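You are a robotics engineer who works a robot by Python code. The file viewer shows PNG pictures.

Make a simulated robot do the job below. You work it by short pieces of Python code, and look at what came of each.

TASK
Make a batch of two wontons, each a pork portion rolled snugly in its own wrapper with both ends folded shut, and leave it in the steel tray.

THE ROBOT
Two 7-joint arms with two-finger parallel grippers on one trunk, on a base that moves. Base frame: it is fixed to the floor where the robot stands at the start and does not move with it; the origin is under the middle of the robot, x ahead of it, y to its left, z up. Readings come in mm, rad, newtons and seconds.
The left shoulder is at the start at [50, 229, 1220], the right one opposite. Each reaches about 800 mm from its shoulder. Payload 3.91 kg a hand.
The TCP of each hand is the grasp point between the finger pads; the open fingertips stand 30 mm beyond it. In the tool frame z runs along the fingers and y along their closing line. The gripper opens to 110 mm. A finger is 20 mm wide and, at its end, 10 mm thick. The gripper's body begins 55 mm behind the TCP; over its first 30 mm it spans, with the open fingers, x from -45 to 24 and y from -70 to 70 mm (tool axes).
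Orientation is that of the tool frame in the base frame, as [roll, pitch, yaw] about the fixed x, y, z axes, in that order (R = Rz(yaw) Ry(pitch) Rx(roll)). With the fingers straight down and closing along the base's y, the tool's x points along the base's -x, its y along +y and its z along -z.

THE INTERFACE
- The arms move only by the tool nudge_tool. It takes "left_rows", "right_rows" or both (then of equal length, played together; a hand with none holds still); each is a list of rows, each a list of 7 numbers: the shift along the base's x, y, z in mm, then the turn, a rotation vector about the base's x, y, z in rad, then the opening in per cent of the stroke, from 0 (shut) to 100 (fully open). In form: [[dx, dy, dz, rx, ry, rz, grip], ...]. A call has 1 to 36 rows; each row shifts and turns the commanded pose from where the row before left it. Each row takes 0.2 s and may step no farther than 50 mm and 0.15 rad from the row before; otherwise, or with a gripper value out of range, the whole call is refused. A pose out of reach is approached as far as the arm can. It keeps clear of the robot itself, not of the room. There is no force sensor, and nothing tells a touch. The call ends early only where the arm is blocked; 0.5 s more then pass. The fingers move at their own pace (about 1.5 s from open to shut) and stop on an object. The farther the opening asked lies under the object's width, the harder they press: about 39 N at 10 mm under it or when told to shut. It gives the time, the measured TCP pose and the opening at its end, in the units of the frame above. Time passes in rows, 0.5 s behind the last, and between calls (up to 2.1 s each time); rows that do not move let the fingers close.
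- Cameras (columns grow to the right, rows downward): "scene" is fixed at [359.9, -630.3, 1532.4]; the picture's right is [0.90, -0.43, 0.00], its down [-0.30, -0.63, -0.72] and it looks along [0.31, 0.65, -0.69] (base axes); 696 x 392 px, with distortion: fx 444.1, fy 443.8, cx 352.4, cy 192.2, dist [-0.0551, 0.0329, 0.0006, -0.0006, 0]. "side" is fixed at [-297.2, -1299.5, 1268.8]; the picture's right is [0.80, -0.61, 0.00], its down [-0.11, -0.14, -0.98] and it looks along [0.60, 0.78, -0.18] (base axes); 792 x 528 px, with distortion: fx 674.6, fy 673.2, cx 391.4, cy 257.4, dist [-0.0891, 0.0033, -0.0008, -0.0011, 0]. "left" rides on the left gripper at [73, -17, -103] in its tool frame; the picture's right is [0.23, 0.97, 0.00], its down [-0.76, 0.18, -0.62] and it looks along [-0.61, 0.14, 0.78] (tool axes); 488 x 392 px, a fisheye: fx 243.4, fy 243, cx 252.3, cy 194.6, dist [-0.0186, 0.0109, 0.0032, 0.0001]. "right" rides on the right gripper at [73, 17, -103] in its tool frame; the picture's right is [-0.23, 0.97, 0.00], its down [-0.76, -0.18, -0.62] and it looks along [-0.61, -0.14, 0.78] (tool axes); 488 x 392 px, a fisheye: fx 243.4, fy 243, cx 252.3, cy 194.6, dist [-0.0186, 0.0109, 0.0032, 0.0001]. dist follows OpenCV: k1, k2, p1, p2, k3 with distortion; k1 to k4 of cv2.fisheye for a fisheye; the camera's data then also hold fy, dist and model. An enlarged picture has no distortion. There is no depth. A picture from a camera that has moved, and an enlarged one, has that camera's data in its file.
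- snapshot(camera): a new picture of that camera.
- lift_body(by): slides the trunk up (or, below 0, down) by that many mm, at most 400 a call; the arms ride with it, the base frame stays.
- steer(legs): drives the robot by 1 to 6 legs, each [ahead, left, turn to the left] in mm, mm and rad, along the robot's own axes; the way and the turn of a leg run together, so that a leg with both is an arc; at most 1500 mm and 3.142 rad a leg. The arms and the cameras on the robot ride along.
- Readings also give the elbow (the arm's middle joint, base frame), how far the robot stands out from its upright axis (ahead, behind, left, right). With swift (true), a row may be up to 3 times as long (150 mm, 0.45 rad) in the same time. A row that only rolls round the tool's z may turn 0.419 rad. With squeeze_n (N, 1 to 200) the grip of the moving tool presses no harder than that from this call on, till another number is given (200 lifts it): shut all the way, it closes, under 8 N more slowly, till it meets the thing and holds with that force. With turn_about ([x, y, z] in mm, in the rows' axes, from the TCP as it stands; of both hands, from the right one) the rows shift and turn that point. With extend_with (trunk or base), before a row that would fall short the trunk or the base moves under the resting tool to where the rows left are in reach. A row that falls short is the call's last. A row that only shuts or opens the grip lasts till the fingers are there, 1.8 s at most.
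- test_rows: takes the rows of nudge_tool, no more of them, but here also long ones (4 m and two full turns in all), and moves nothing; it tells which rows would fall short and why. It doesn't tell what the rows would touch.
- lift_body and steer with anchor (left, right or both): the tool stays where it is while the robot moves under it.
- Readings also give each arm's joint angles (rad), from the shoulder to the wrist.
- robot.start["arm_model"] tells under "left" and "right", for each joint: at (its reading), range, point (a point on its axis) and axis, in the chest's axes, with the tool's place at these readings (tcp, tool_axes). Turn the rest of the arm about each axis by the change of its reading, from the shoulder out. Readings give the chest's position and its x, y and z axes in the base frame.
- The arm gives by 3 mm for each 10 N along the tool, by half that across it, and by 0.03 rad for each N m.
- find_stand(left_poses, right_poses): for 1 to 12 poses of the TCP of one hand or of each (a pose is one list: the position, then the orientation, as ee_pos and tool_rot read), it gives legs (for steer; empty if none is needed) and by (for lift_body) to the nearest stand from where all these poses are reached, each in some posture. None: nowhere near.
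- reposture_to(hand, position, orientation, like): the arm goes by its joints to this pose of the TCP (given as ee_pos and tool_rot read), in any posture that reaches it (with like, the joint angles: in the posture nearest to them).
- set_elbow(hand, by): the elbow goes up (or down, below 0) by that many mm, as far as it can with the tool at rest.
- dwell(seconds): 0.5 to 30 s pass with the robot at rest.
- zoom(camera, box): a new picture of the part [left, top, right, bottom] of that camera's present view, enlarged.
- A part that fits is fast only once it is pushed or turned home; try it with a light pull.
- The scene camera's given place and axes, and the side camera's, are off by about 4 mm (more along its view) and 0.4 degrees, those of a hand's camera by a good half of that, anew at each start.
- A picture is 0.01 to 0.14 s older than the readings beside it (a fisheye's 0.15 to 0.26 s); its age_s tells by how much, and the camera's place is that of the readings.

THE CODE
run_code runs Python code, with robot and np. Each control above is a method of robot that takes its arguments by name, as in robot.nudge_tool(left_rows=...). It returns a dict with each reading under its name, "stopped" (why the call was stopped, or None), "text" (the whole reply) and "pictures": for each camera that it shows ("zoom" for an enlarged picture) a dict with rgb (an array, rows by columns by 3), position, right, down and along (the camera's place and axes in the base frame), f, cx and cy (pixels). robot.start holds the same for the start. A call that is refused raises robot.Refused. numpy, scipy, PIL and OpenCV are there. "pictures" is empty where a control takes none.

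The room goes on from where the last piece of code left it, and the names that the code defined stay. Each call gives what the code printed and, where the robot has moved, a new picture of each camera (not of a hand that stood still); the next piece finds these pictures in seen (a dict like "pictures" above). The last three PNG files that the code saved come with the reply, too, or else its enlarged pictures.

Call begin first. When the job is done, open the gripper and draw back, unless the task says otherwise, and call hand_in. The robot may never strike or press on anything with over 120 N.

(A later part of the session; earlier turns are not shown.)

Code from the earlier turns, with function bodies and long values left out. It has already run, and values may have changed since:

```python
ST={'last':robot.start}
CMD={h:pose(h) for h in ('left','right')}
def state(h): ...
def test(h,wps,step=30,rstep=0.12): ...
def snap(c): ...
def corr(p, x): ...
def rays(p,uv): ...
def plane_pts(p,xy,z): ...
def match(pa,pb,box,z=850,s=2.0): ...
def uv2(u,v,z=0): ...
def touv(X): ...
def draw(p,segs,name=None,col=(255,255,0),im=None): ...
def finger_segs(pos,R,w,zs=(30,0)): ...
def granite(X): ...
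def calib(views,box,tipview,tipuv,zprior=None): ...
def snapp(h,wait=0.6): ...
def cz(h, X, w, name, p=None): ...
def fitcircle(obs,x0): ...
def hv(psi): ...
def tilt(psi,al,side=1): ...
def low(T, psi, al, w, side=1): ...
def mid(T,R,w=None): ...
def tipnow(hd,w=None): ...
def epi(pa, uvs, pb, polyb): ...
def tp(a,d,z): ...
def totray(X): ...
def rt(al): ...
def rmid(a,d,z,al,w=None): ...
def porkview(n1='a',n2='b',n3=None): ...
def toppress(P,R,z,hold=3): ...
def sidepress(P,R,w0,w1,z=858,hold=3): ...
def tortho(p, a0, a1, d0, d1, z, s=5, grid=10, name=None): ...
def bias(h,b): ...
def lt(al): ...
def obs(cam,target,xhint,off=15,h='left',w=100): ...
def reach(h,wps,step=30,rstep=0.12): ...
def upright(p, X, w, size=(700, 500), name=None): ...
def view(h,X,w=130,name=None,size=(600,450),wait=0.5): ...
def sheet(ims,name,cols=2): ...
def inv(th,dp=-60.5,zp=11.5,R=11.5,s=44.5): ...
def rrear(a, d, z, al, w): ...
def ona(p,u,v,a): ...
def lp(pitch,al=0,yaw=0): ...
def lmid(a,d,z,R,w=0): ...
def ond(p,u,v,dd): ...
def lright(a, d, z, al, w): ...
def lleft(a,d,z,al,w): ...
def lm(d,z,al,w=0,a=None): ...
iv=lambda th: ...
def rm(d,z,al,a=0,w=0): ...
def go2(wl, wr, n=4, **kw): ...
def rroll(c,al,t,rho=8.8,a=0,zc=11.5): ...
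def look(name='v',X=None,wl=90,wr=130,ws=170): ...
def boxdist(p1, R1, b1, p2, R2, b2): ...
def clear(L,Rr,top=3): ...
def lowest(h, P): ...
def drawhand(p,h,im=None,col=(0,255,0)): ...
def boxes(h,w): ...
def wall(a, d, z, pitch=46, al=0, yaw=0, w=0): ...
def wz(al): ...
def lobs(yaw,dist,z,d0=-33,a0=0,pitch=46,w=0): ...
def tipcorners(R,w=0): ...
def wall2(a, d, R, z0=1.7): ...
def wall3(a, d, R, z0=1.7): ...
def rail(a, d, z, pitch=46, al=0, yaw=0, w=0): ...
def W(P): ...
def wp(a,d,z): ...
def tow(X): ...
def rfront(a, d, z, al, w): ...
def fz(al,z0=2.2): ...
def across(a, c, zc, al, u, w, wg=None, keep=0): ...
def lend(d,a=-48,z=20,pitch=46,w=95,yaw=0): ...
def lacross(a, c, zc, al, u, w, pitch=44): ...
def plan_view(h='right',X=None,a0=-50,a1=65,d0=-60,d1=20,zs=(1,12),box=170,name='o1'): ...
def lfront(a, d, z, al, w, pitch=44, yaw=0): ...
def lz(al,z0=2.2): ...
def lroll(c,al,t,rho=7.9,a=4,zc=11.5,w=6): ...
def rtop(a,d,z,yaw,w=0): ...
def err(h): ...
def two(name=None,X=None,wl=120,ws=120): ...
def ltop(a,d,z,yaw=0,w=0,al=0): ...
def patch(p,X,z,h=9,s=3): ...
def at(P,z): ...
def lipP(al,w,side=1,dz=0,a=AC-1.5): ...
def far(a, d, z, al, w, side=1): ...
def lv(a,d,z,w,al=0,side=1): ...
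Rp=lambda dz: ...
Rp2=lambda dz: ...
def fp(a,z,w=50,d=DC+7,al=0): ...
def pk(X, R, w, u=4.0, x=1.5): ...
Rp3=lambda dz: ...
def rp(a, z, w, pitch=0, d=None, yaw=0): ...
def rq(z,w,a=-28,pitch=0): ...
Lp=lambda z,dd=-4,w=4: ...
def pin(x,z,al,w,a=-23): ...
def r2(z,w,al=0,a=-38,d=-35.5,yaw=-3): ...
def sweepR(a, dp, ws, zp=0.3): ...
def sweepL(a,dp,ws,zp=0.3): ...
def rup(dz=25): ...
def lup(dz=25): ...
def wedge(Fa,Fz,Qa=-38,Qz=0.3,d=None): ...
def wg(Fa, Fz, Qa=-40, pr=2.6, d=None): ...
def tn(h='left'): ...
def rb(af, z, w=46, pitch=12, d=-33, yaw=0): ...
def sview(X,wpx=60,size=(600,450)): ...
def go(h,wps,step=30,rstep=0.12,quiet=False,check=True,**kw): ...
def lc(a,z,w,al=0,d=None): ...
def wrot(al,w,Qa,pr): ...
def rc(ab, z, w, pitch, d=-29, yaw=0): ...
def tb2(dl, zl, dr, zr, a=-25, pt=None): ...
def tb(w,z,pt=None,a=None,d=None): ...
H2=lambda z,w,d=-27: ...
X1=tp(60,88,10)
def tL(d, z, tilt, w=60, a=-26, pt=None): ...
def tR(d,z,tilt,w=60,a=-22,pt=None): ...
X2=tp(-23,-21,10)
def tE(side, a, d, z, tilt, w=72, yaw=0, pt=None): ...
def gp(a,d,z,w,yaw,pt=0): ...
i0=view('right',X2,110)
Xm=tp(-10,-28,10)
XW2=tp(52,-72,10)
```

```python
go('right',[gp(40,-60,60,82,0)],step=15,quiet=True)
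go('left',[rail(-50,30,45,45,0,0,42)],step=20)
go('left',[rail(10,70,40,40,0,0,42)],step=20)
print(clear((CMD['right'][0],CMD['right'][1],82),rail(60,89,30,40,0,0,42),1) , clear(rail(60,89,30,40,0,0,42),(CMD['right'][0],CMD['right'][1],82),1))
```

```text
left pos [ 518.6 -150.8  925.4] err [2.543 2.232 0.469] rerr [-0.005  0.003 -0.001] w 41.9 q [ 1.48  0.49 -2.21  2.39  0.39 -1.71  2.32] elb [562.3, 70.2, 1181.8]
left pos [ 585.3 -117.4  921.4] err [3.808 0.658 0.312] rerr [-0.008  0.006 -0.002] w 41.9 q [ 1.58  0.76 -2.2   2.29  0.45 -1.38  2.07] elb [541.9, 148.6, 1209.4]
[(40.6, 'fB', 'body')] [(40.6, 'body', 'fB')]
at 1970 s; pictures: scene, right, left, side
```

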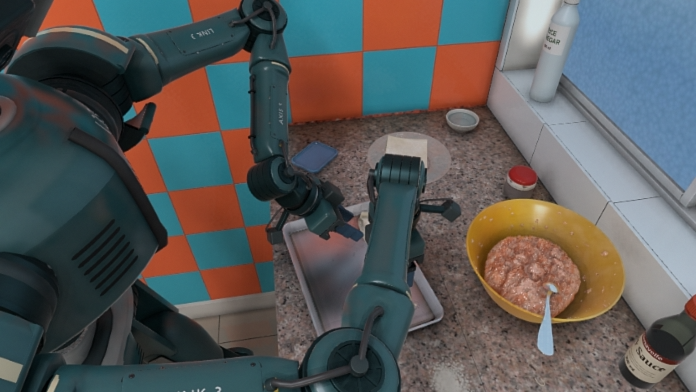

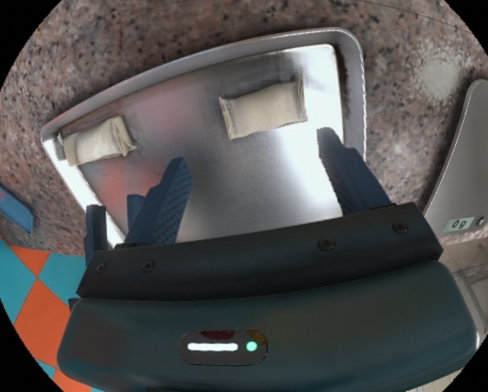

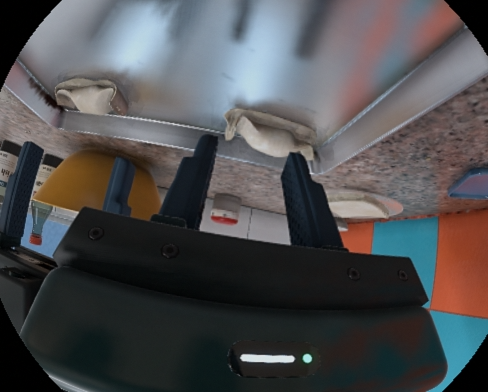

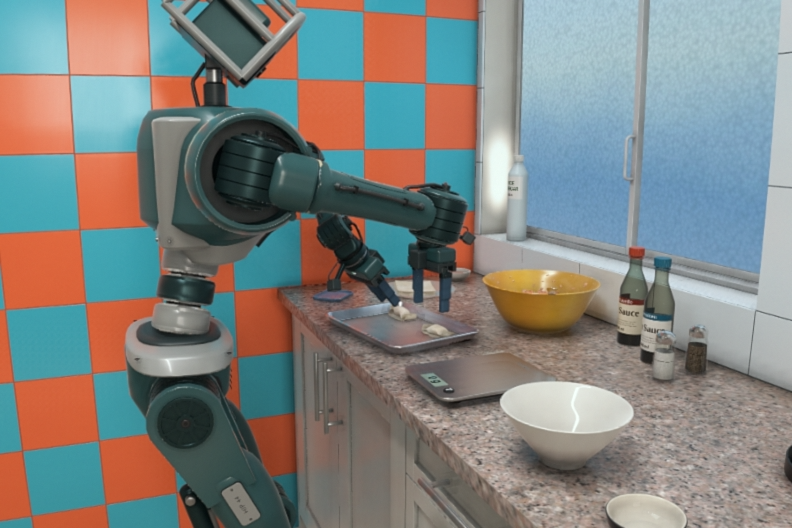

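```python
s=seen['scene']
import cv2
def back(s,uv,z):
    K=np.array([[444.1,0,352.4],[0,443.8,192.2],[0,0,1]]); D=np.array([-0.0551,0.0329,0.0006,-0.0006,0])
    x,y=cv2.undistortPoints(np.array([[uv]],float),K,D)[0,0]
    r=np.array(s['along'])+x*np.array(s['right'])+y*np.array(s['down']); p=np.array(s['position'])
    return p+r*(z-p[2])/r[2]
Wp=[back(s,uv,850) for uv in [(292,126),(350,119),(420,112),(484,106)]]
print(np.round(Wp))
u=Wp[-1]-Wp[0]; u/=np.linalg.norm(u); nW=np.array([-u[1],u[0],0])
def wd(p): return float((Wp[0]-np.array(p))@nW)
print(wd([541.9,148.6,1209]))
print([k for k in ST['last'] if 'elb' in k])
```

```text
[[ 624.  304.  850.]
 [ 776.  268.  850.]
 [ 963.  218.  850.]
 [1142.  168.  850.]]
171.67987748876595
['left_elbow', 'right_elbow']
at 1970 s; pictures: none, as the robot has not moved
```

```python
for P in [rail(35,80,35,42,0,0,42),rail(57,88,29,44,0,0,42)]:
    go('left',[P],step=12,quiet=True); print(wd(ST['last']['left_elbow']))
    if wd(ST['last']['left_elbow'])<110: break
tn('left')
sheet([view('left',X1,110),view('right',X1,110),sview(X1,50)],'o1')
```

```text
158.16640089245456
153.17325944785463
[[67.5, 68.0, 35.5], [67.4, 109.9, 35.5]]
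at 1973 s; pictures: scene, left, side, o1.png
```

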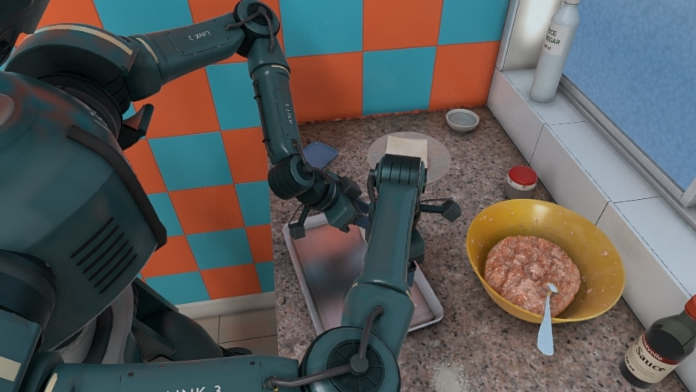

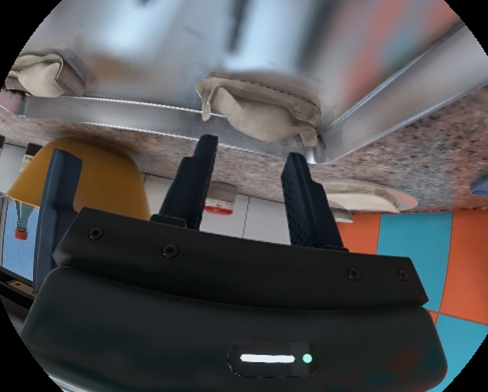

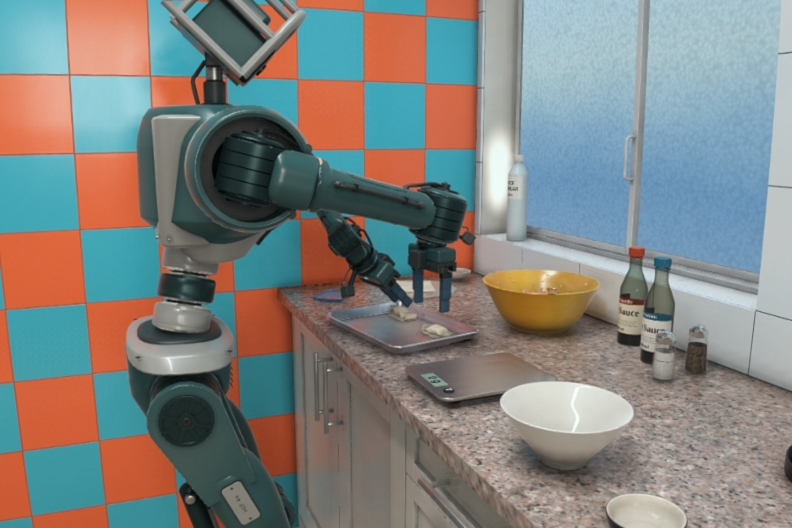

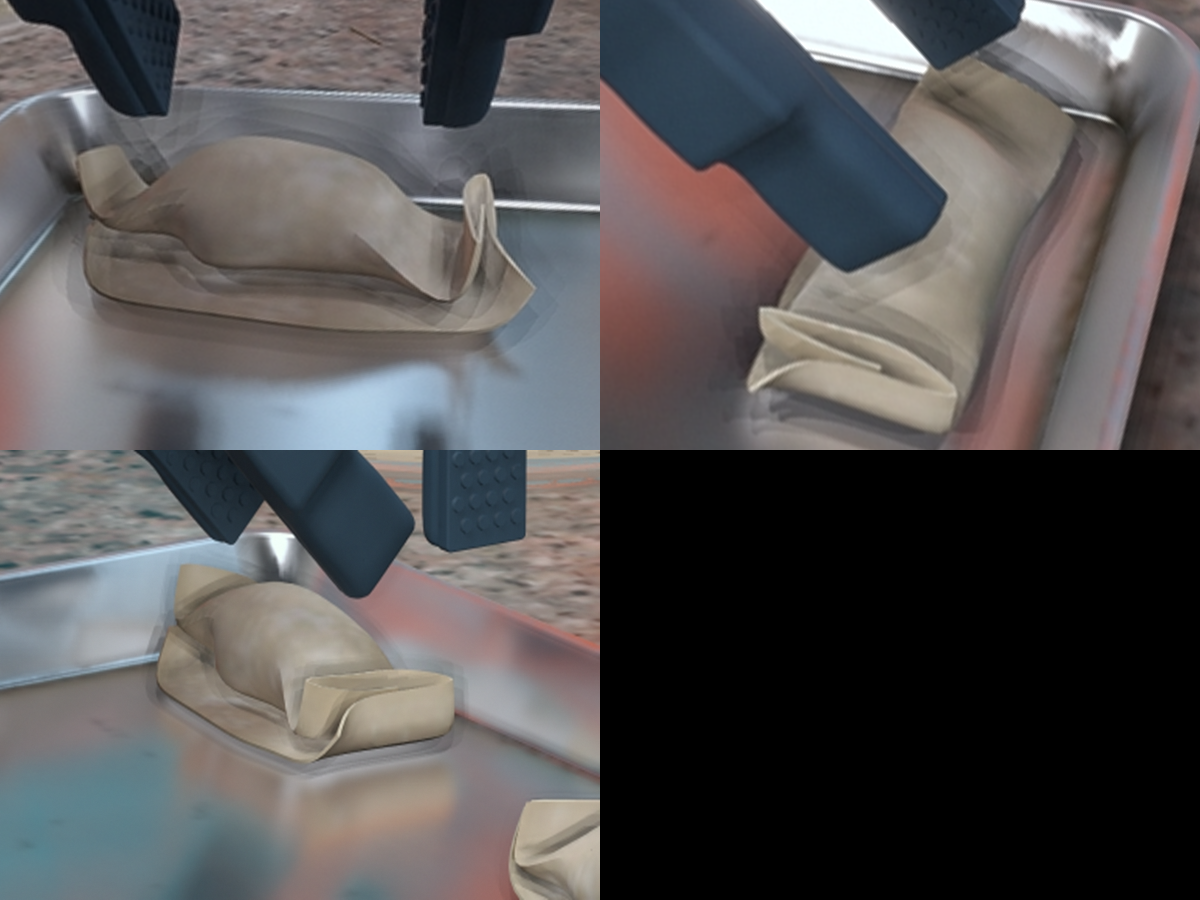

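```python
go('left',[rail(59,89,22,44,0,0,39)],step=4,quiet=True)
go('left',[rail(59,89,10.5,44,0,0,39)],step=3,quiet=True); tn('left')
i1=view('left',X1,110); i2=sview(X1,50)
go('left',[rail(59,72,10.5,44,0,0,39)],step=3,quiet=True); tn('left')
Xm=tp(60,72,10)
sheet([i1,i2,view('left',Xm,110),sview(Xm,50)],'o1')
```

```text
[[70.1, 69.8, 17.5], [70.1, 108.8, 17.4]]
[[69.5, 53.6, 18.0], [69.3, 92.6, 18.0]]
at 1977 s; pictures: scene, left, side, o1.png
```

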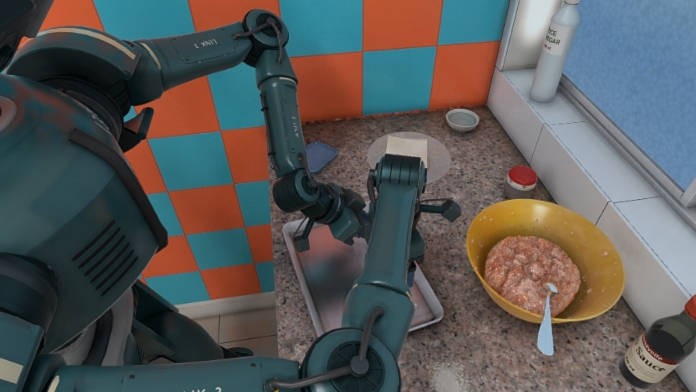

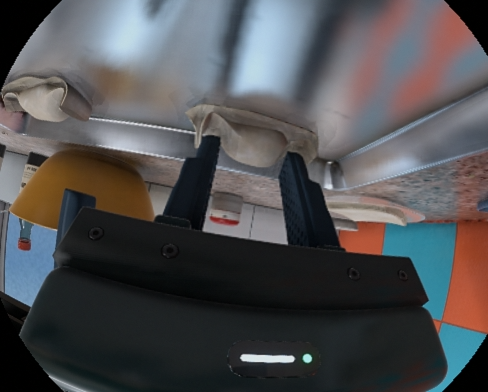

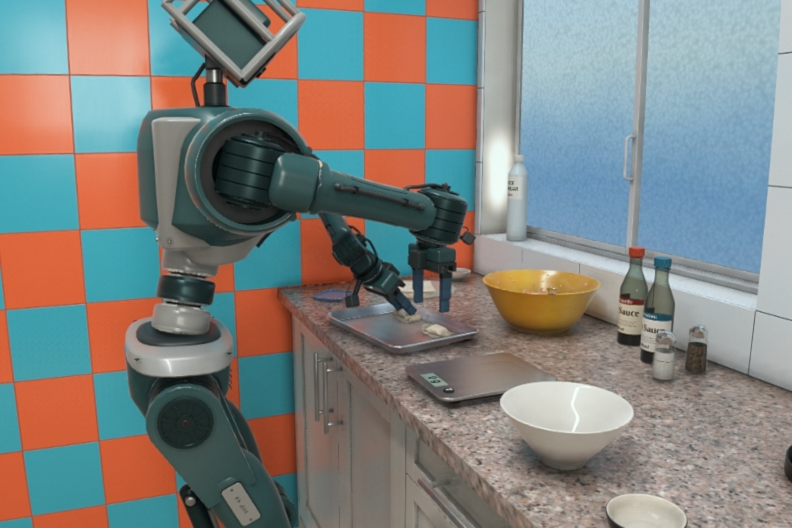

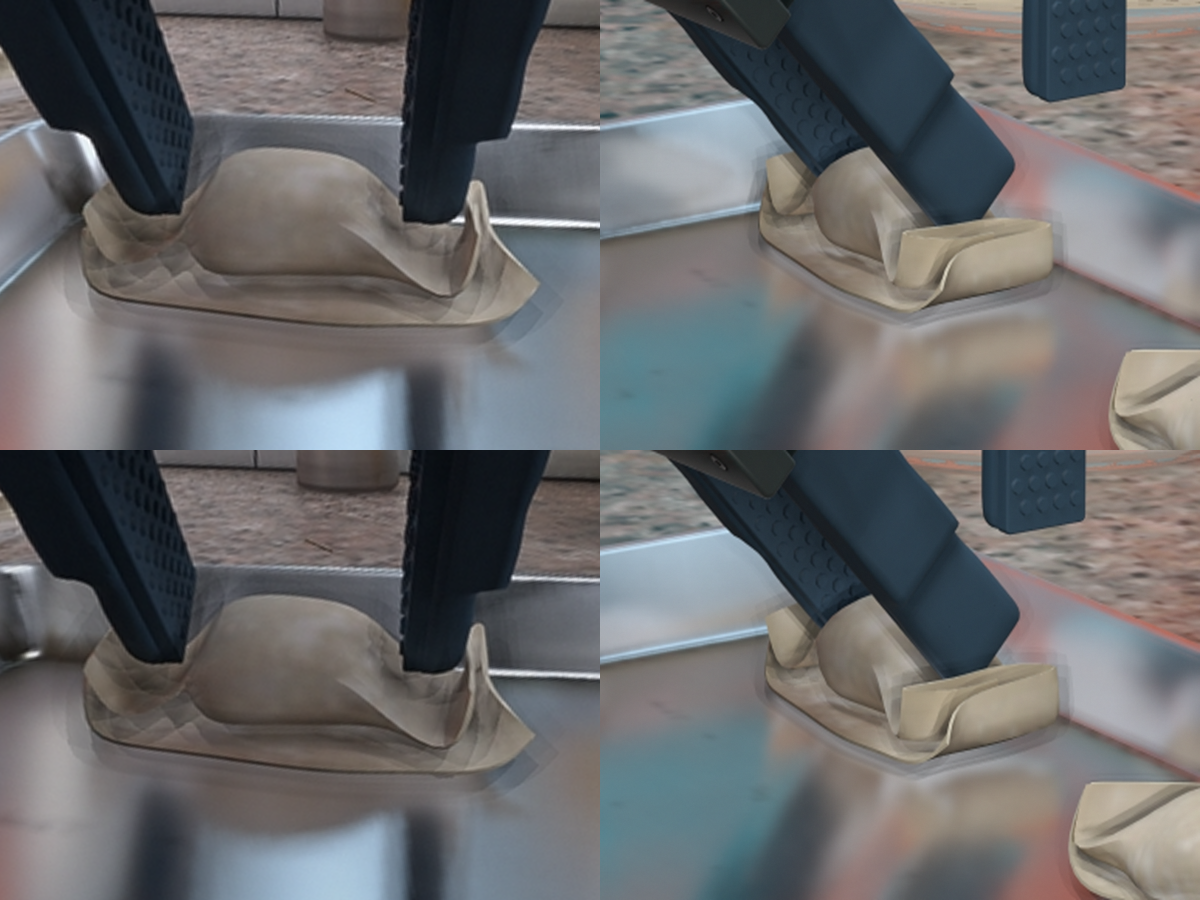

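```python
go('right',[gp(20,-85,70,82,0)],step=15,quiet=True)
print(clear(rail(55,35,10.5,44,0,0,39),(CMD['right'][0],CMD['right'][1],82),1))
go('left',[rail(55,36,10.5,44,0,0,39)],step=3,quiet=True); tn('left')
go('left',[rail(54,36,34,44,0,0,39)],step=5,quiet=True)
go('left',[rail(-20,10,40,48,0,0,60),rail(-85,-22,42,52,0,0,90)],step=20)
go('right',[gp(20,20,48,100,0)],step=20,quiet=True)
z=plan_view('right',a0=25,a1=95,d0=-15,d1=90,zs=(4,14),box=200,name='o2')
```

```text
[(11.6, 'body', 'fB')]
[[65.4, 17.9, 17.4], [65.3, 56.9, 17.3]]
left pos [ 478.1 -199.8  921.2] err [4.301 2.067 1.244] rerr [-0.007  0.006 -0.002] w 89.9 q [ 1.28  0.25 -2.12  2.3   0.3  -2.01  2.34] elb [548.2, -0.2, 1118.1]
cam [ 90.   1. 178.]
at 1987 s; pictures: scene, right, left, side, o2.png
```

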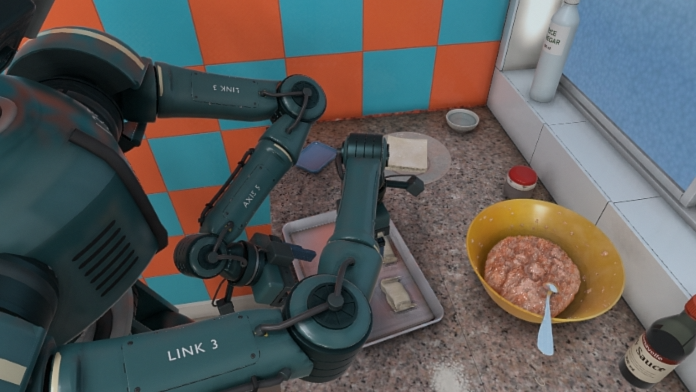

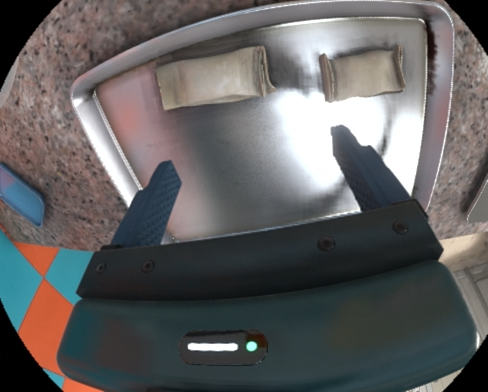

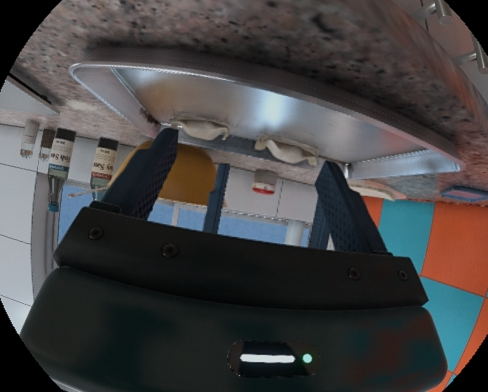

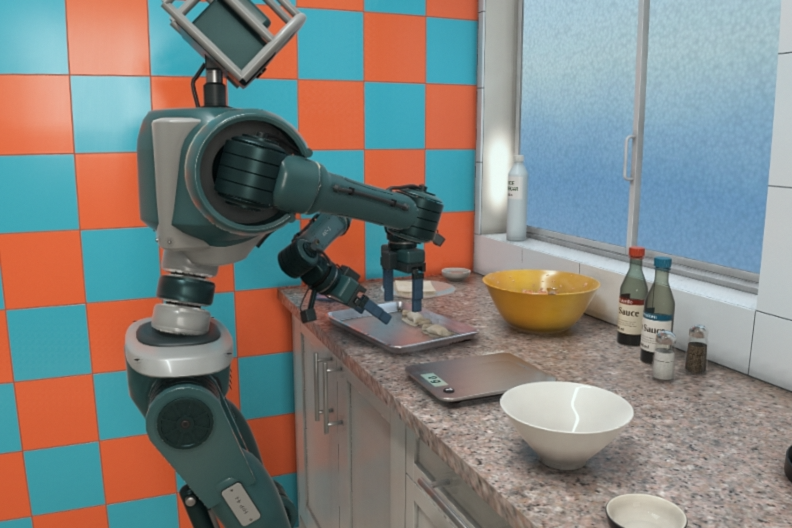

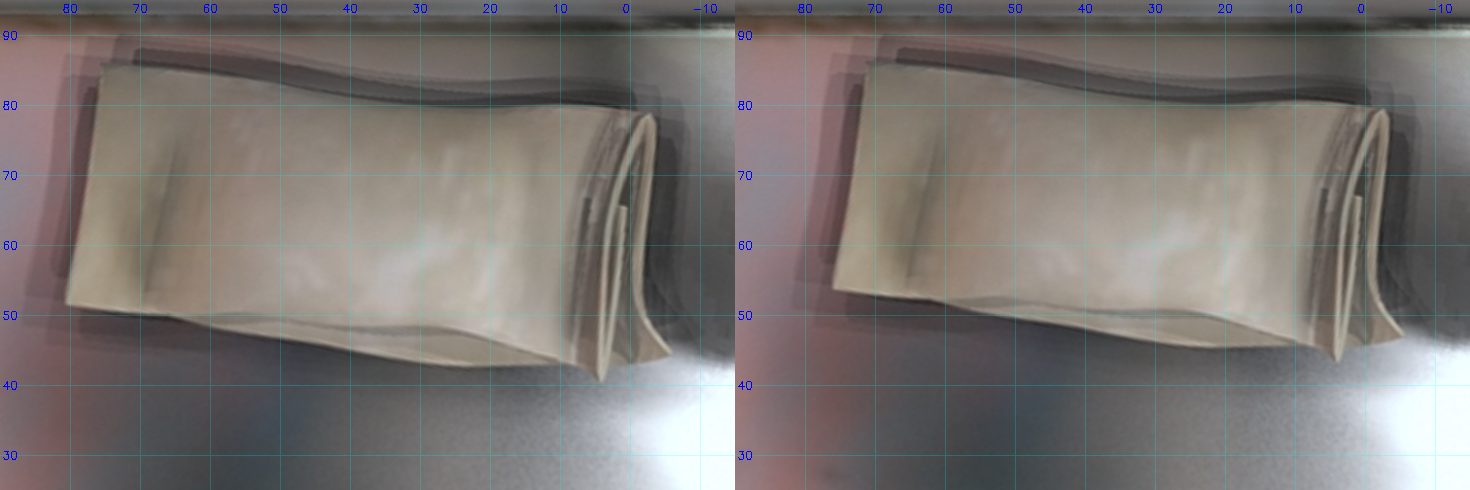

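```python
go('right',[gp(65,35.5,35,92,-5),gp(65,35.5,2.8,92,-5)],step=10,quiet=True); tn('right')
Xm=tp(65,35,10)
go('right',[gp(65,35.5,2.8,80,-5)],quiet=True)
i0=view('right',Xm,110)
go('right',[gp(65,35.5,2.8,73,-5)],quiet=True)
go('right',[gp(65,35.5,2.8,67,-5)],quiet=True); tn('right')
sheet([i0,view('right',Xm,110),view('left',Xm,110),sview(Xm,60)],'o1')
```

```text
Traceback (most recent call last):
  File "code345", line 1, in <module>
    go('right',[gp(65,35.5,35,92,-5),gp(65,35.5,2.8,92,-5)],step=10,quiet=True); tn('right')
    ~~^^^^^^^^^^^^^^^^^^^^^^^^^^^^^^^^^^^^^^^^^^^^^^^^^^^^^^^^^^^^^^^^^^^^^^^^^
  File "code277", line 6, in go
    if not ok: raise RuntimeError(t)
               ^^^^^^^^^^^^^^^^^^^^^
RuntimeError: right hand would fall short: row 8 (row 8: joint 2 at its end (1 is at the shoulder); short by 8.0 mm and 0.0 rad; the last pose is in reach with the trunk moved by -50.0 mm; with extend_with the robot looks for a place from which the rows are in reach)
at 1987 s; pictures: scene, side
```

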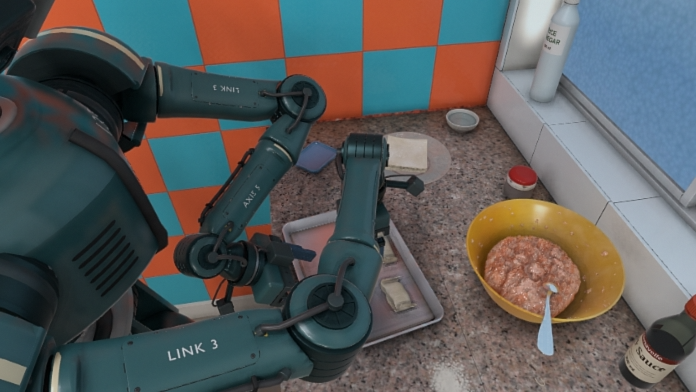

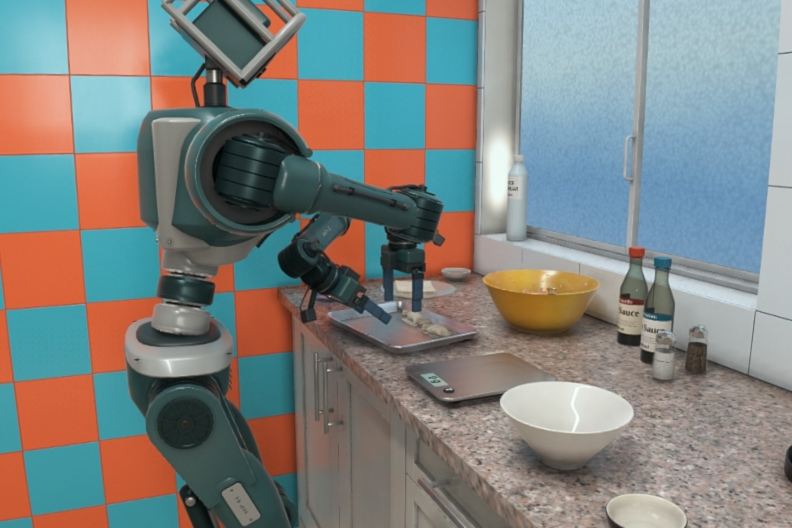

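```python
pt=-15
W=[gp(65,35.5,35,92,-5,pt),gp(65,35.5,5,92,-5,pt)]
print(reach('right',W,10,0.06), clear((CMD['left'][0],CMD['left'][1],90),W[1],1))
go('right',W,step=10,rstep=0.06,quiet=True); tn('right')
Xm=tp(65,35,10)
go('right',[gp(65,35.5,5,80,-5,pt)],quiet=True)
i0=view('right',Xm,110)
go('right',[gp(65,35.5,5,73,-5,pt)],quiet=True)
go('right',[gp(65,35.5,5,67,-5,pt)],quiet=True); tn('right')
sheet([i0,view('right',Xm,110),view('left',Xm,110),sview(Xm,60)],'o1')
```

```text
(True, 'every row is in reach') [(75.0, 'tipA', 'box')]
[[68.8, 82.1, 3.6], [60.6, -9.6, 3.4]]
[[67.6, 69.8, 3.6], [61.8, 2.8, 3.4]]
at 2002 s; pictures: scene, right, side, o1.png
```

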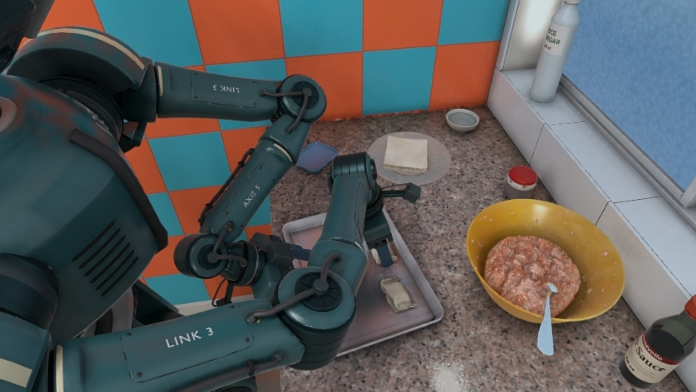

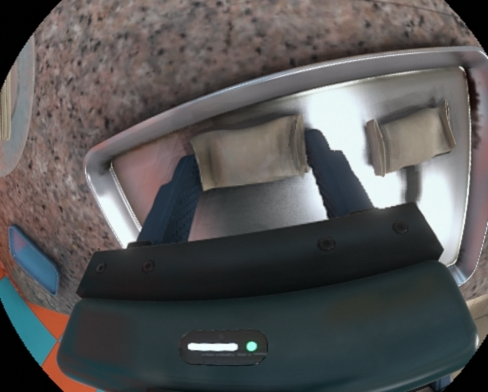

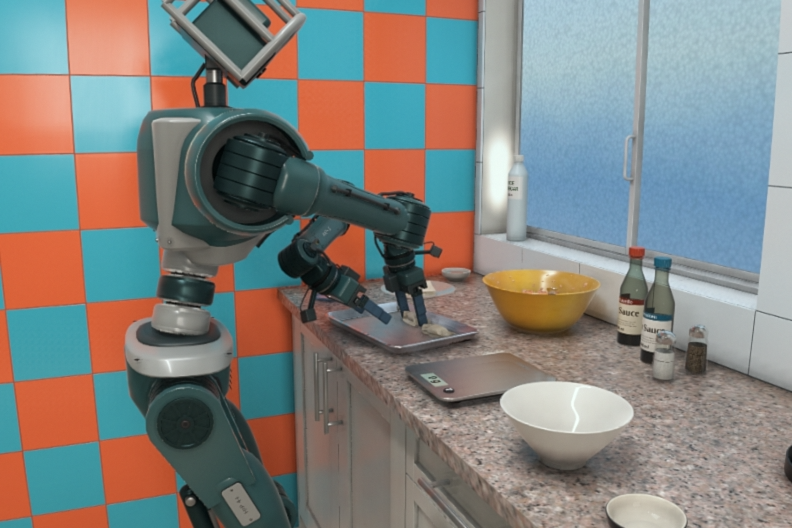

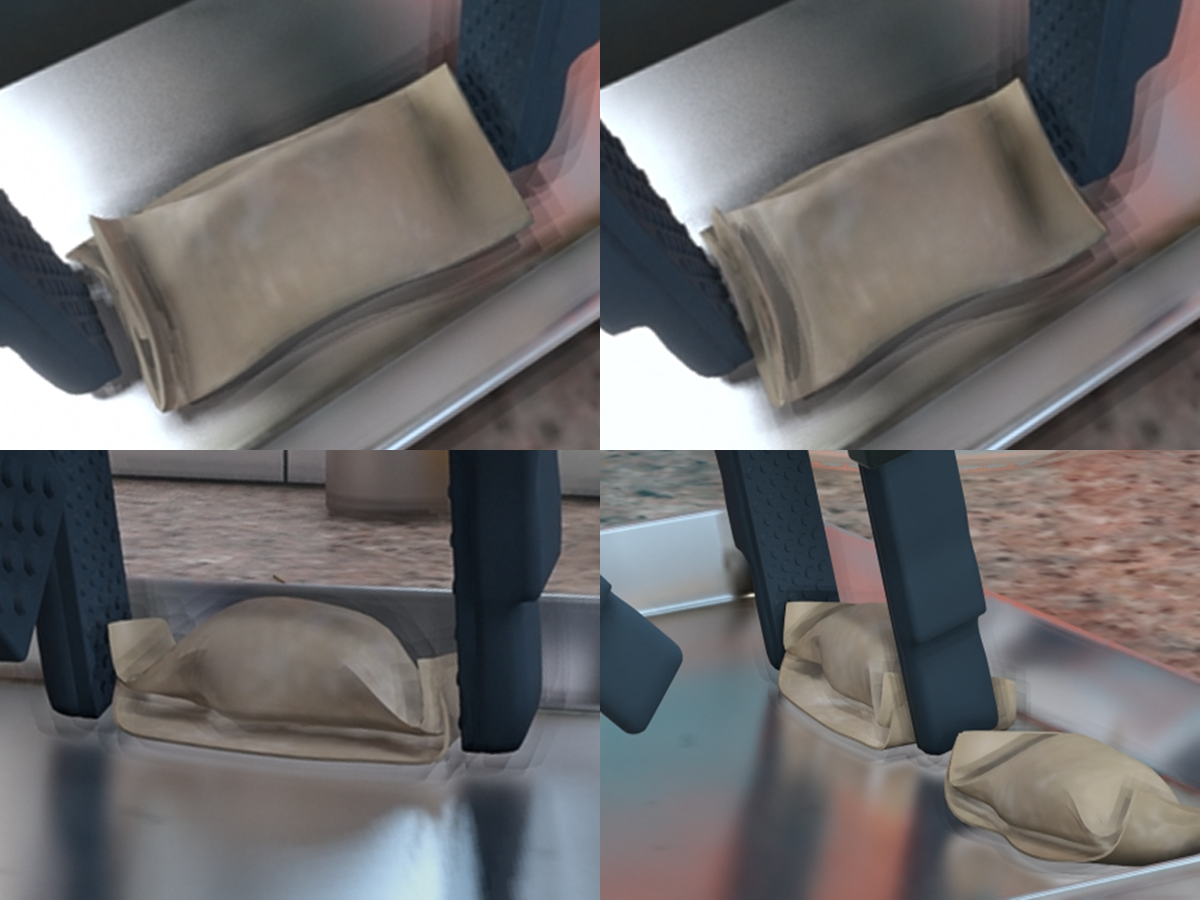

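```python
go('right',[gp(63,35,11,None,-5,pt)],step=2,quiet=True); tn('right')
Xm=tp(63,35,14)
sheet([view('left',Xm,110),sview(Xm,60)],'o1')
```

```text
[[65.9, 70.0, 10.6], [60.1, 2.9, 10.4]]
at 2003 s; pictures: scene, right, side, o1.png
```

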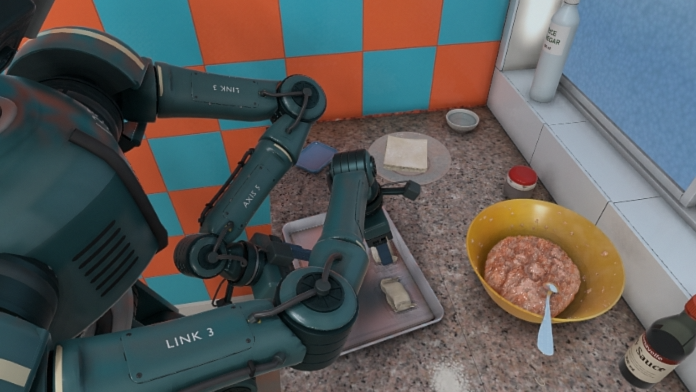

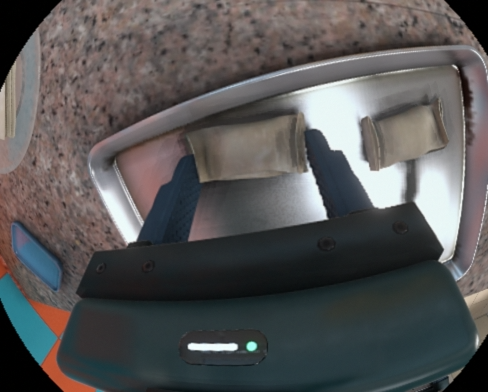

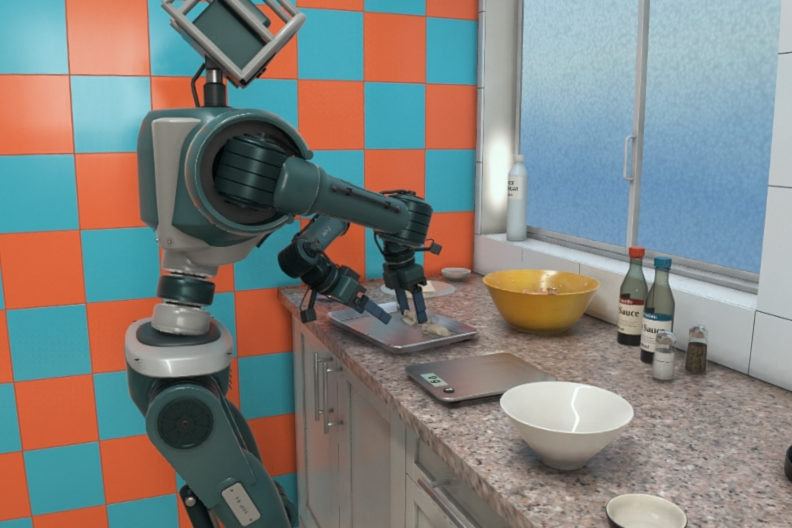

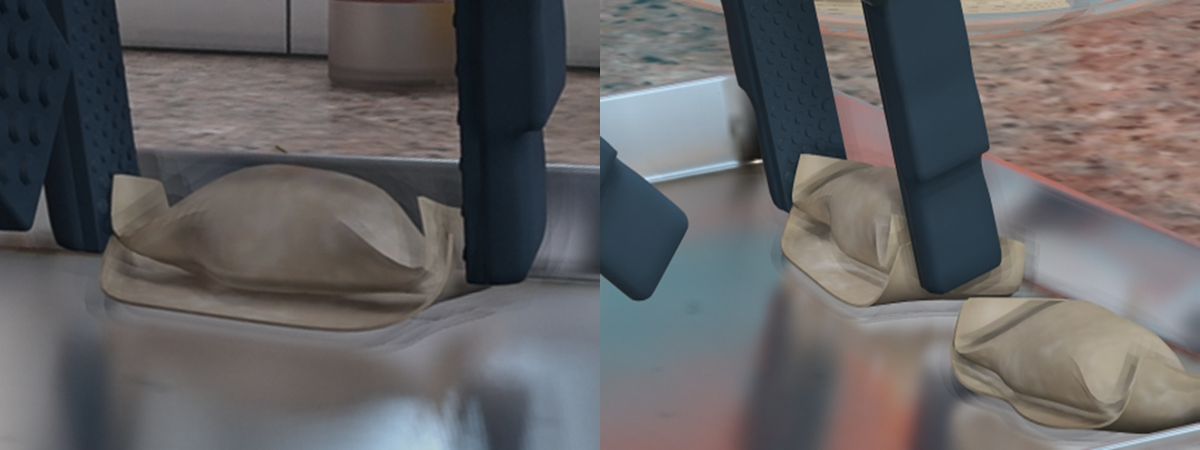

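```python
go('right',[gp(63,35,5.5,None,-5,pt)],step=2,quiet=True)
i0=sview(tp(63,35,10),60)
go('right',[gp(45,22,5.8,None,-5,pt)],step=3,quiet=True); tn('right')
Xm=tp(45,22,10)
sheet([i0,view('left',Xm,110),sview(Xm,60),view('right',Xm,110)],'o1')
```

```text
[[47.8, 57.0, 4.3], [41.9, -10.0, 4.1]]
at 2007 s; pictures: scene, right, side, o1.png
```

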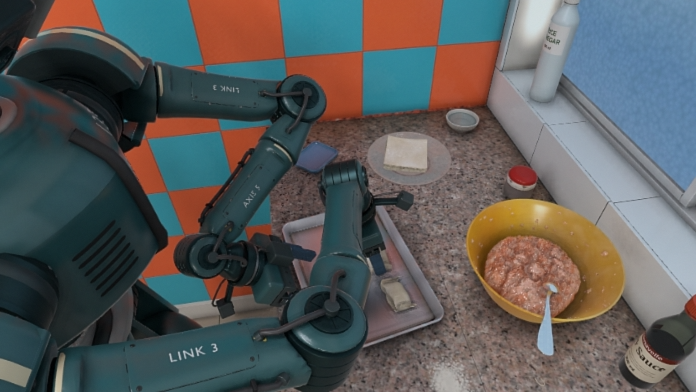

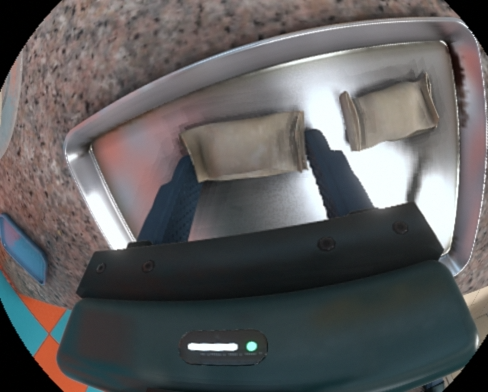

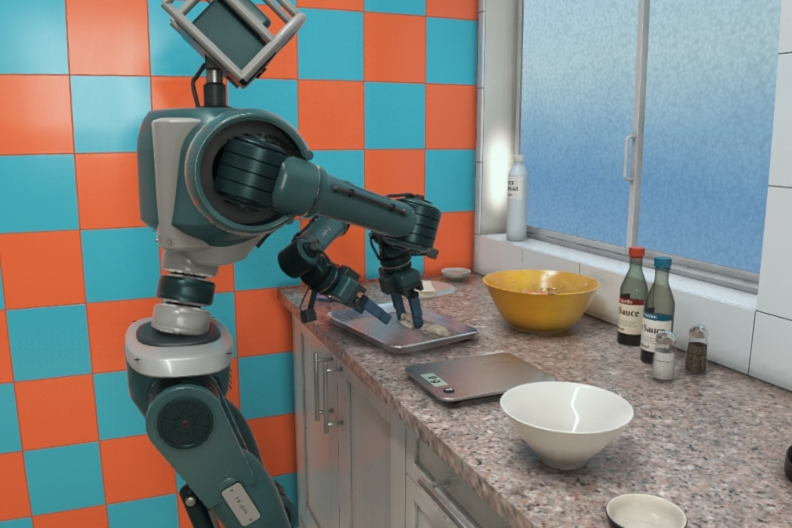

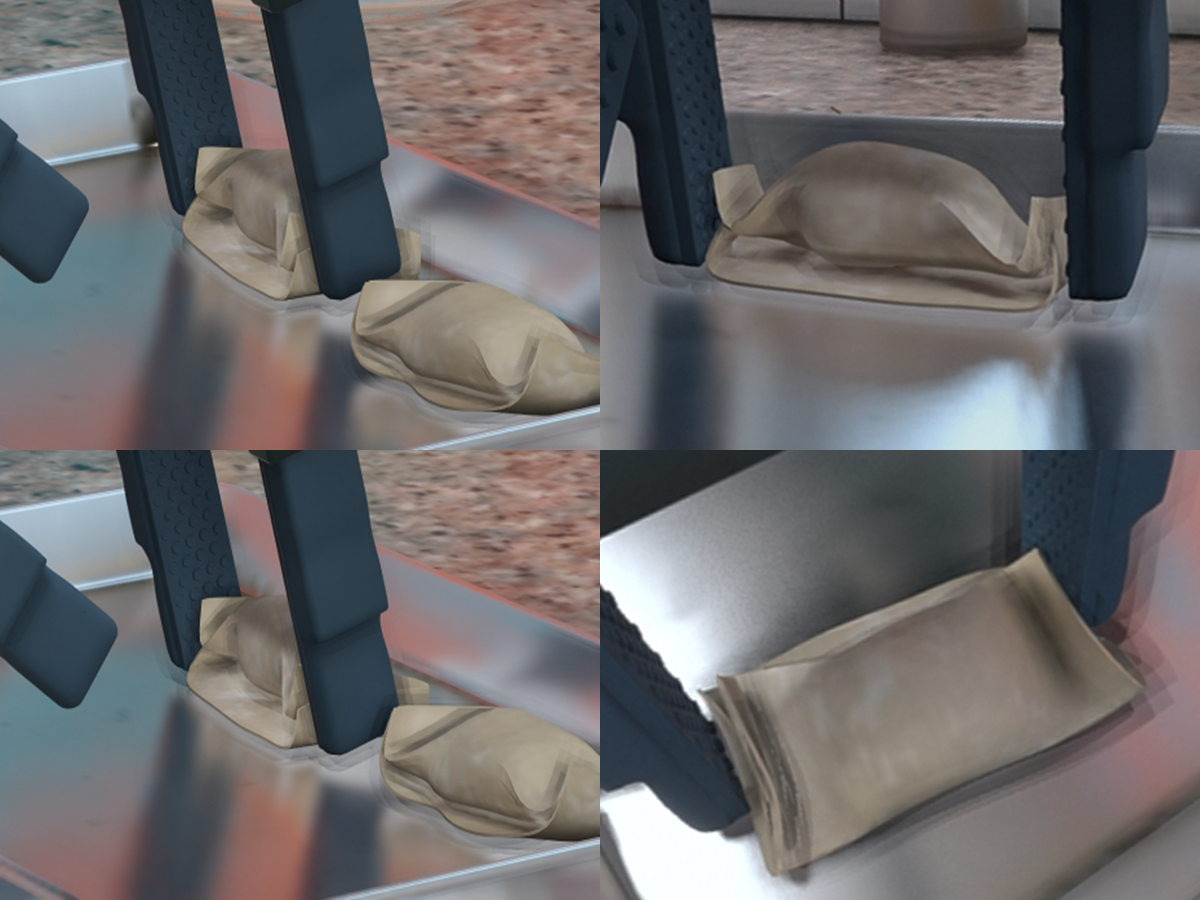

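```python
go('right',[gp(45,22,5.2,77,-5,pt)],quiet=True)
go('right',[gp(45,22,5.2,86,-5,pt),gp(30,22,40,86,-5,-5),gp(10,22,45,100,0,0)],step=8,rstep=0.06,quiet=True)
z=plan_view('right',a0=15,a1=85,d0=-30,d1=75,zs=(4,14),box=200,name='o2')
sheet([view('left',Xm,110),sview(Xm,60)],'o1')
```

```text
cam [ 81.   3. 174.]
at 2016 s; pictures: scene, right, side, o2.png, o1.png
```

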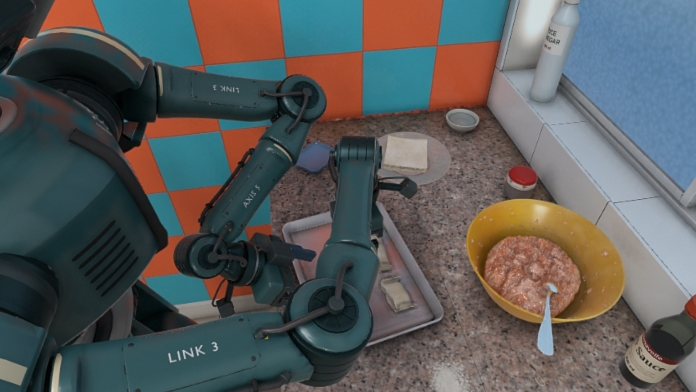

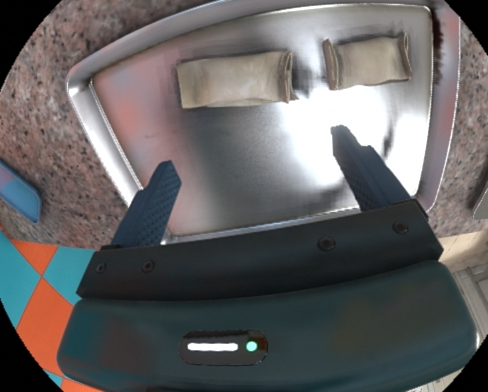

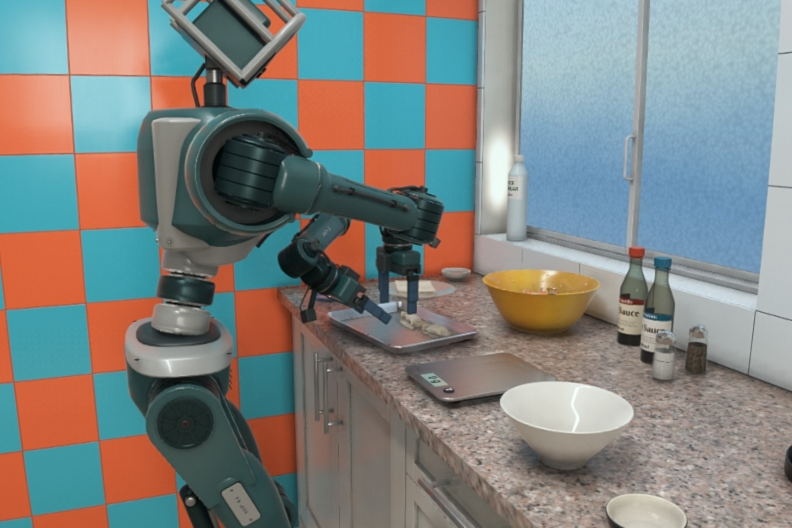

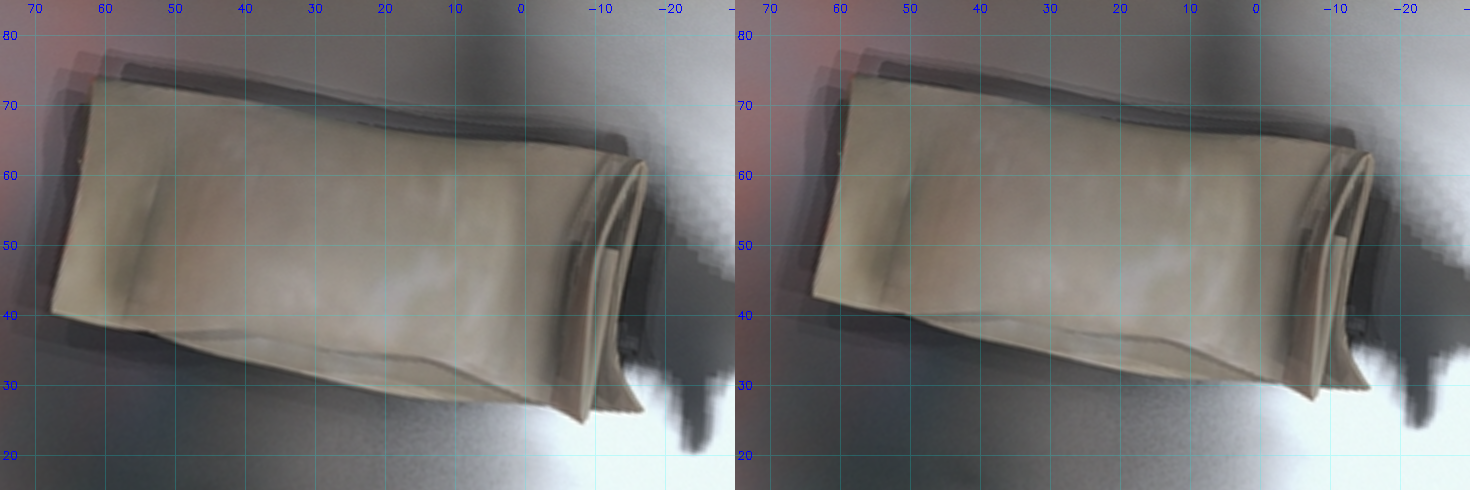

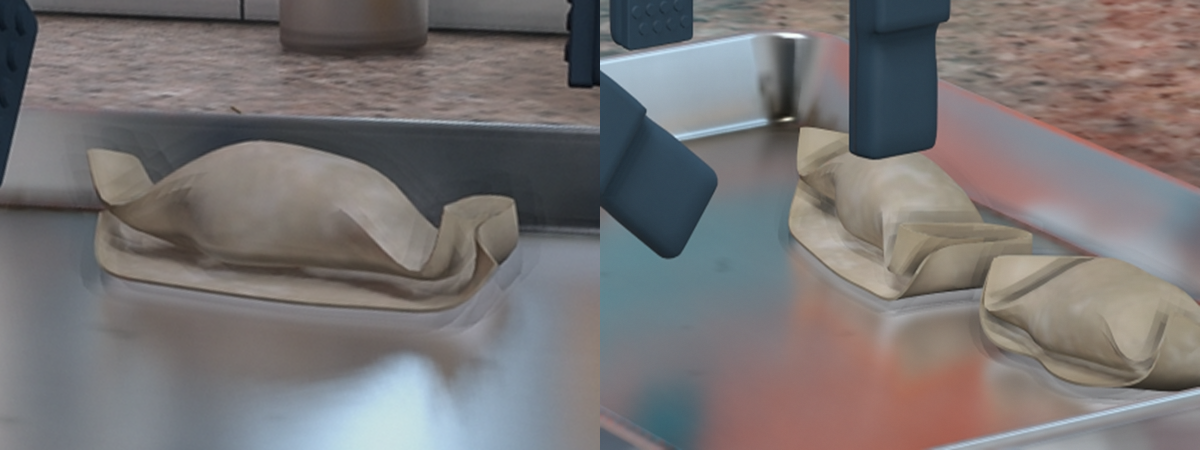

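```python
pt=-6
W=[gp(52,23,35,86,-9,pt),gp(52,23,3.5,86,-9,pt)]
print(reach('right',W,10,0.06))
go('right',W,step=10,rstep=0.06,quiet=True); tn('right')
go('right',[gp(52,23,3.5,76,-9,pt)],quiet=True)
go('right',[gp(52,23,3.5,70,-9,pt)],quiet=True)
go('right',[gp(52,23,3.5,65,-9,pt)],quiet=True); tn('right')
i0=view('right',Xm,110)
go('right',[gp(15,15,4,None,-5,pt)],step=4,quiet=True); tn('right')
Xm=tp(15,15,10)
sheet([i0,view('right',Xm,110),view('left',Xm,110),sview(Xm,60)],'o1')
```

```text
(True, 'every row is in reach')
[[58.3, 66.9, 2.0], [44.8, -18.2, 1.7]]
[[56.6, 56.7, 2.0], [46.3, -8.0, 1.8]]
[[17.1, 48.8, 3.9], [11.1, -16.3, 3.5]]
at 2038 s; pictures: scene, right, side, o1.png
```

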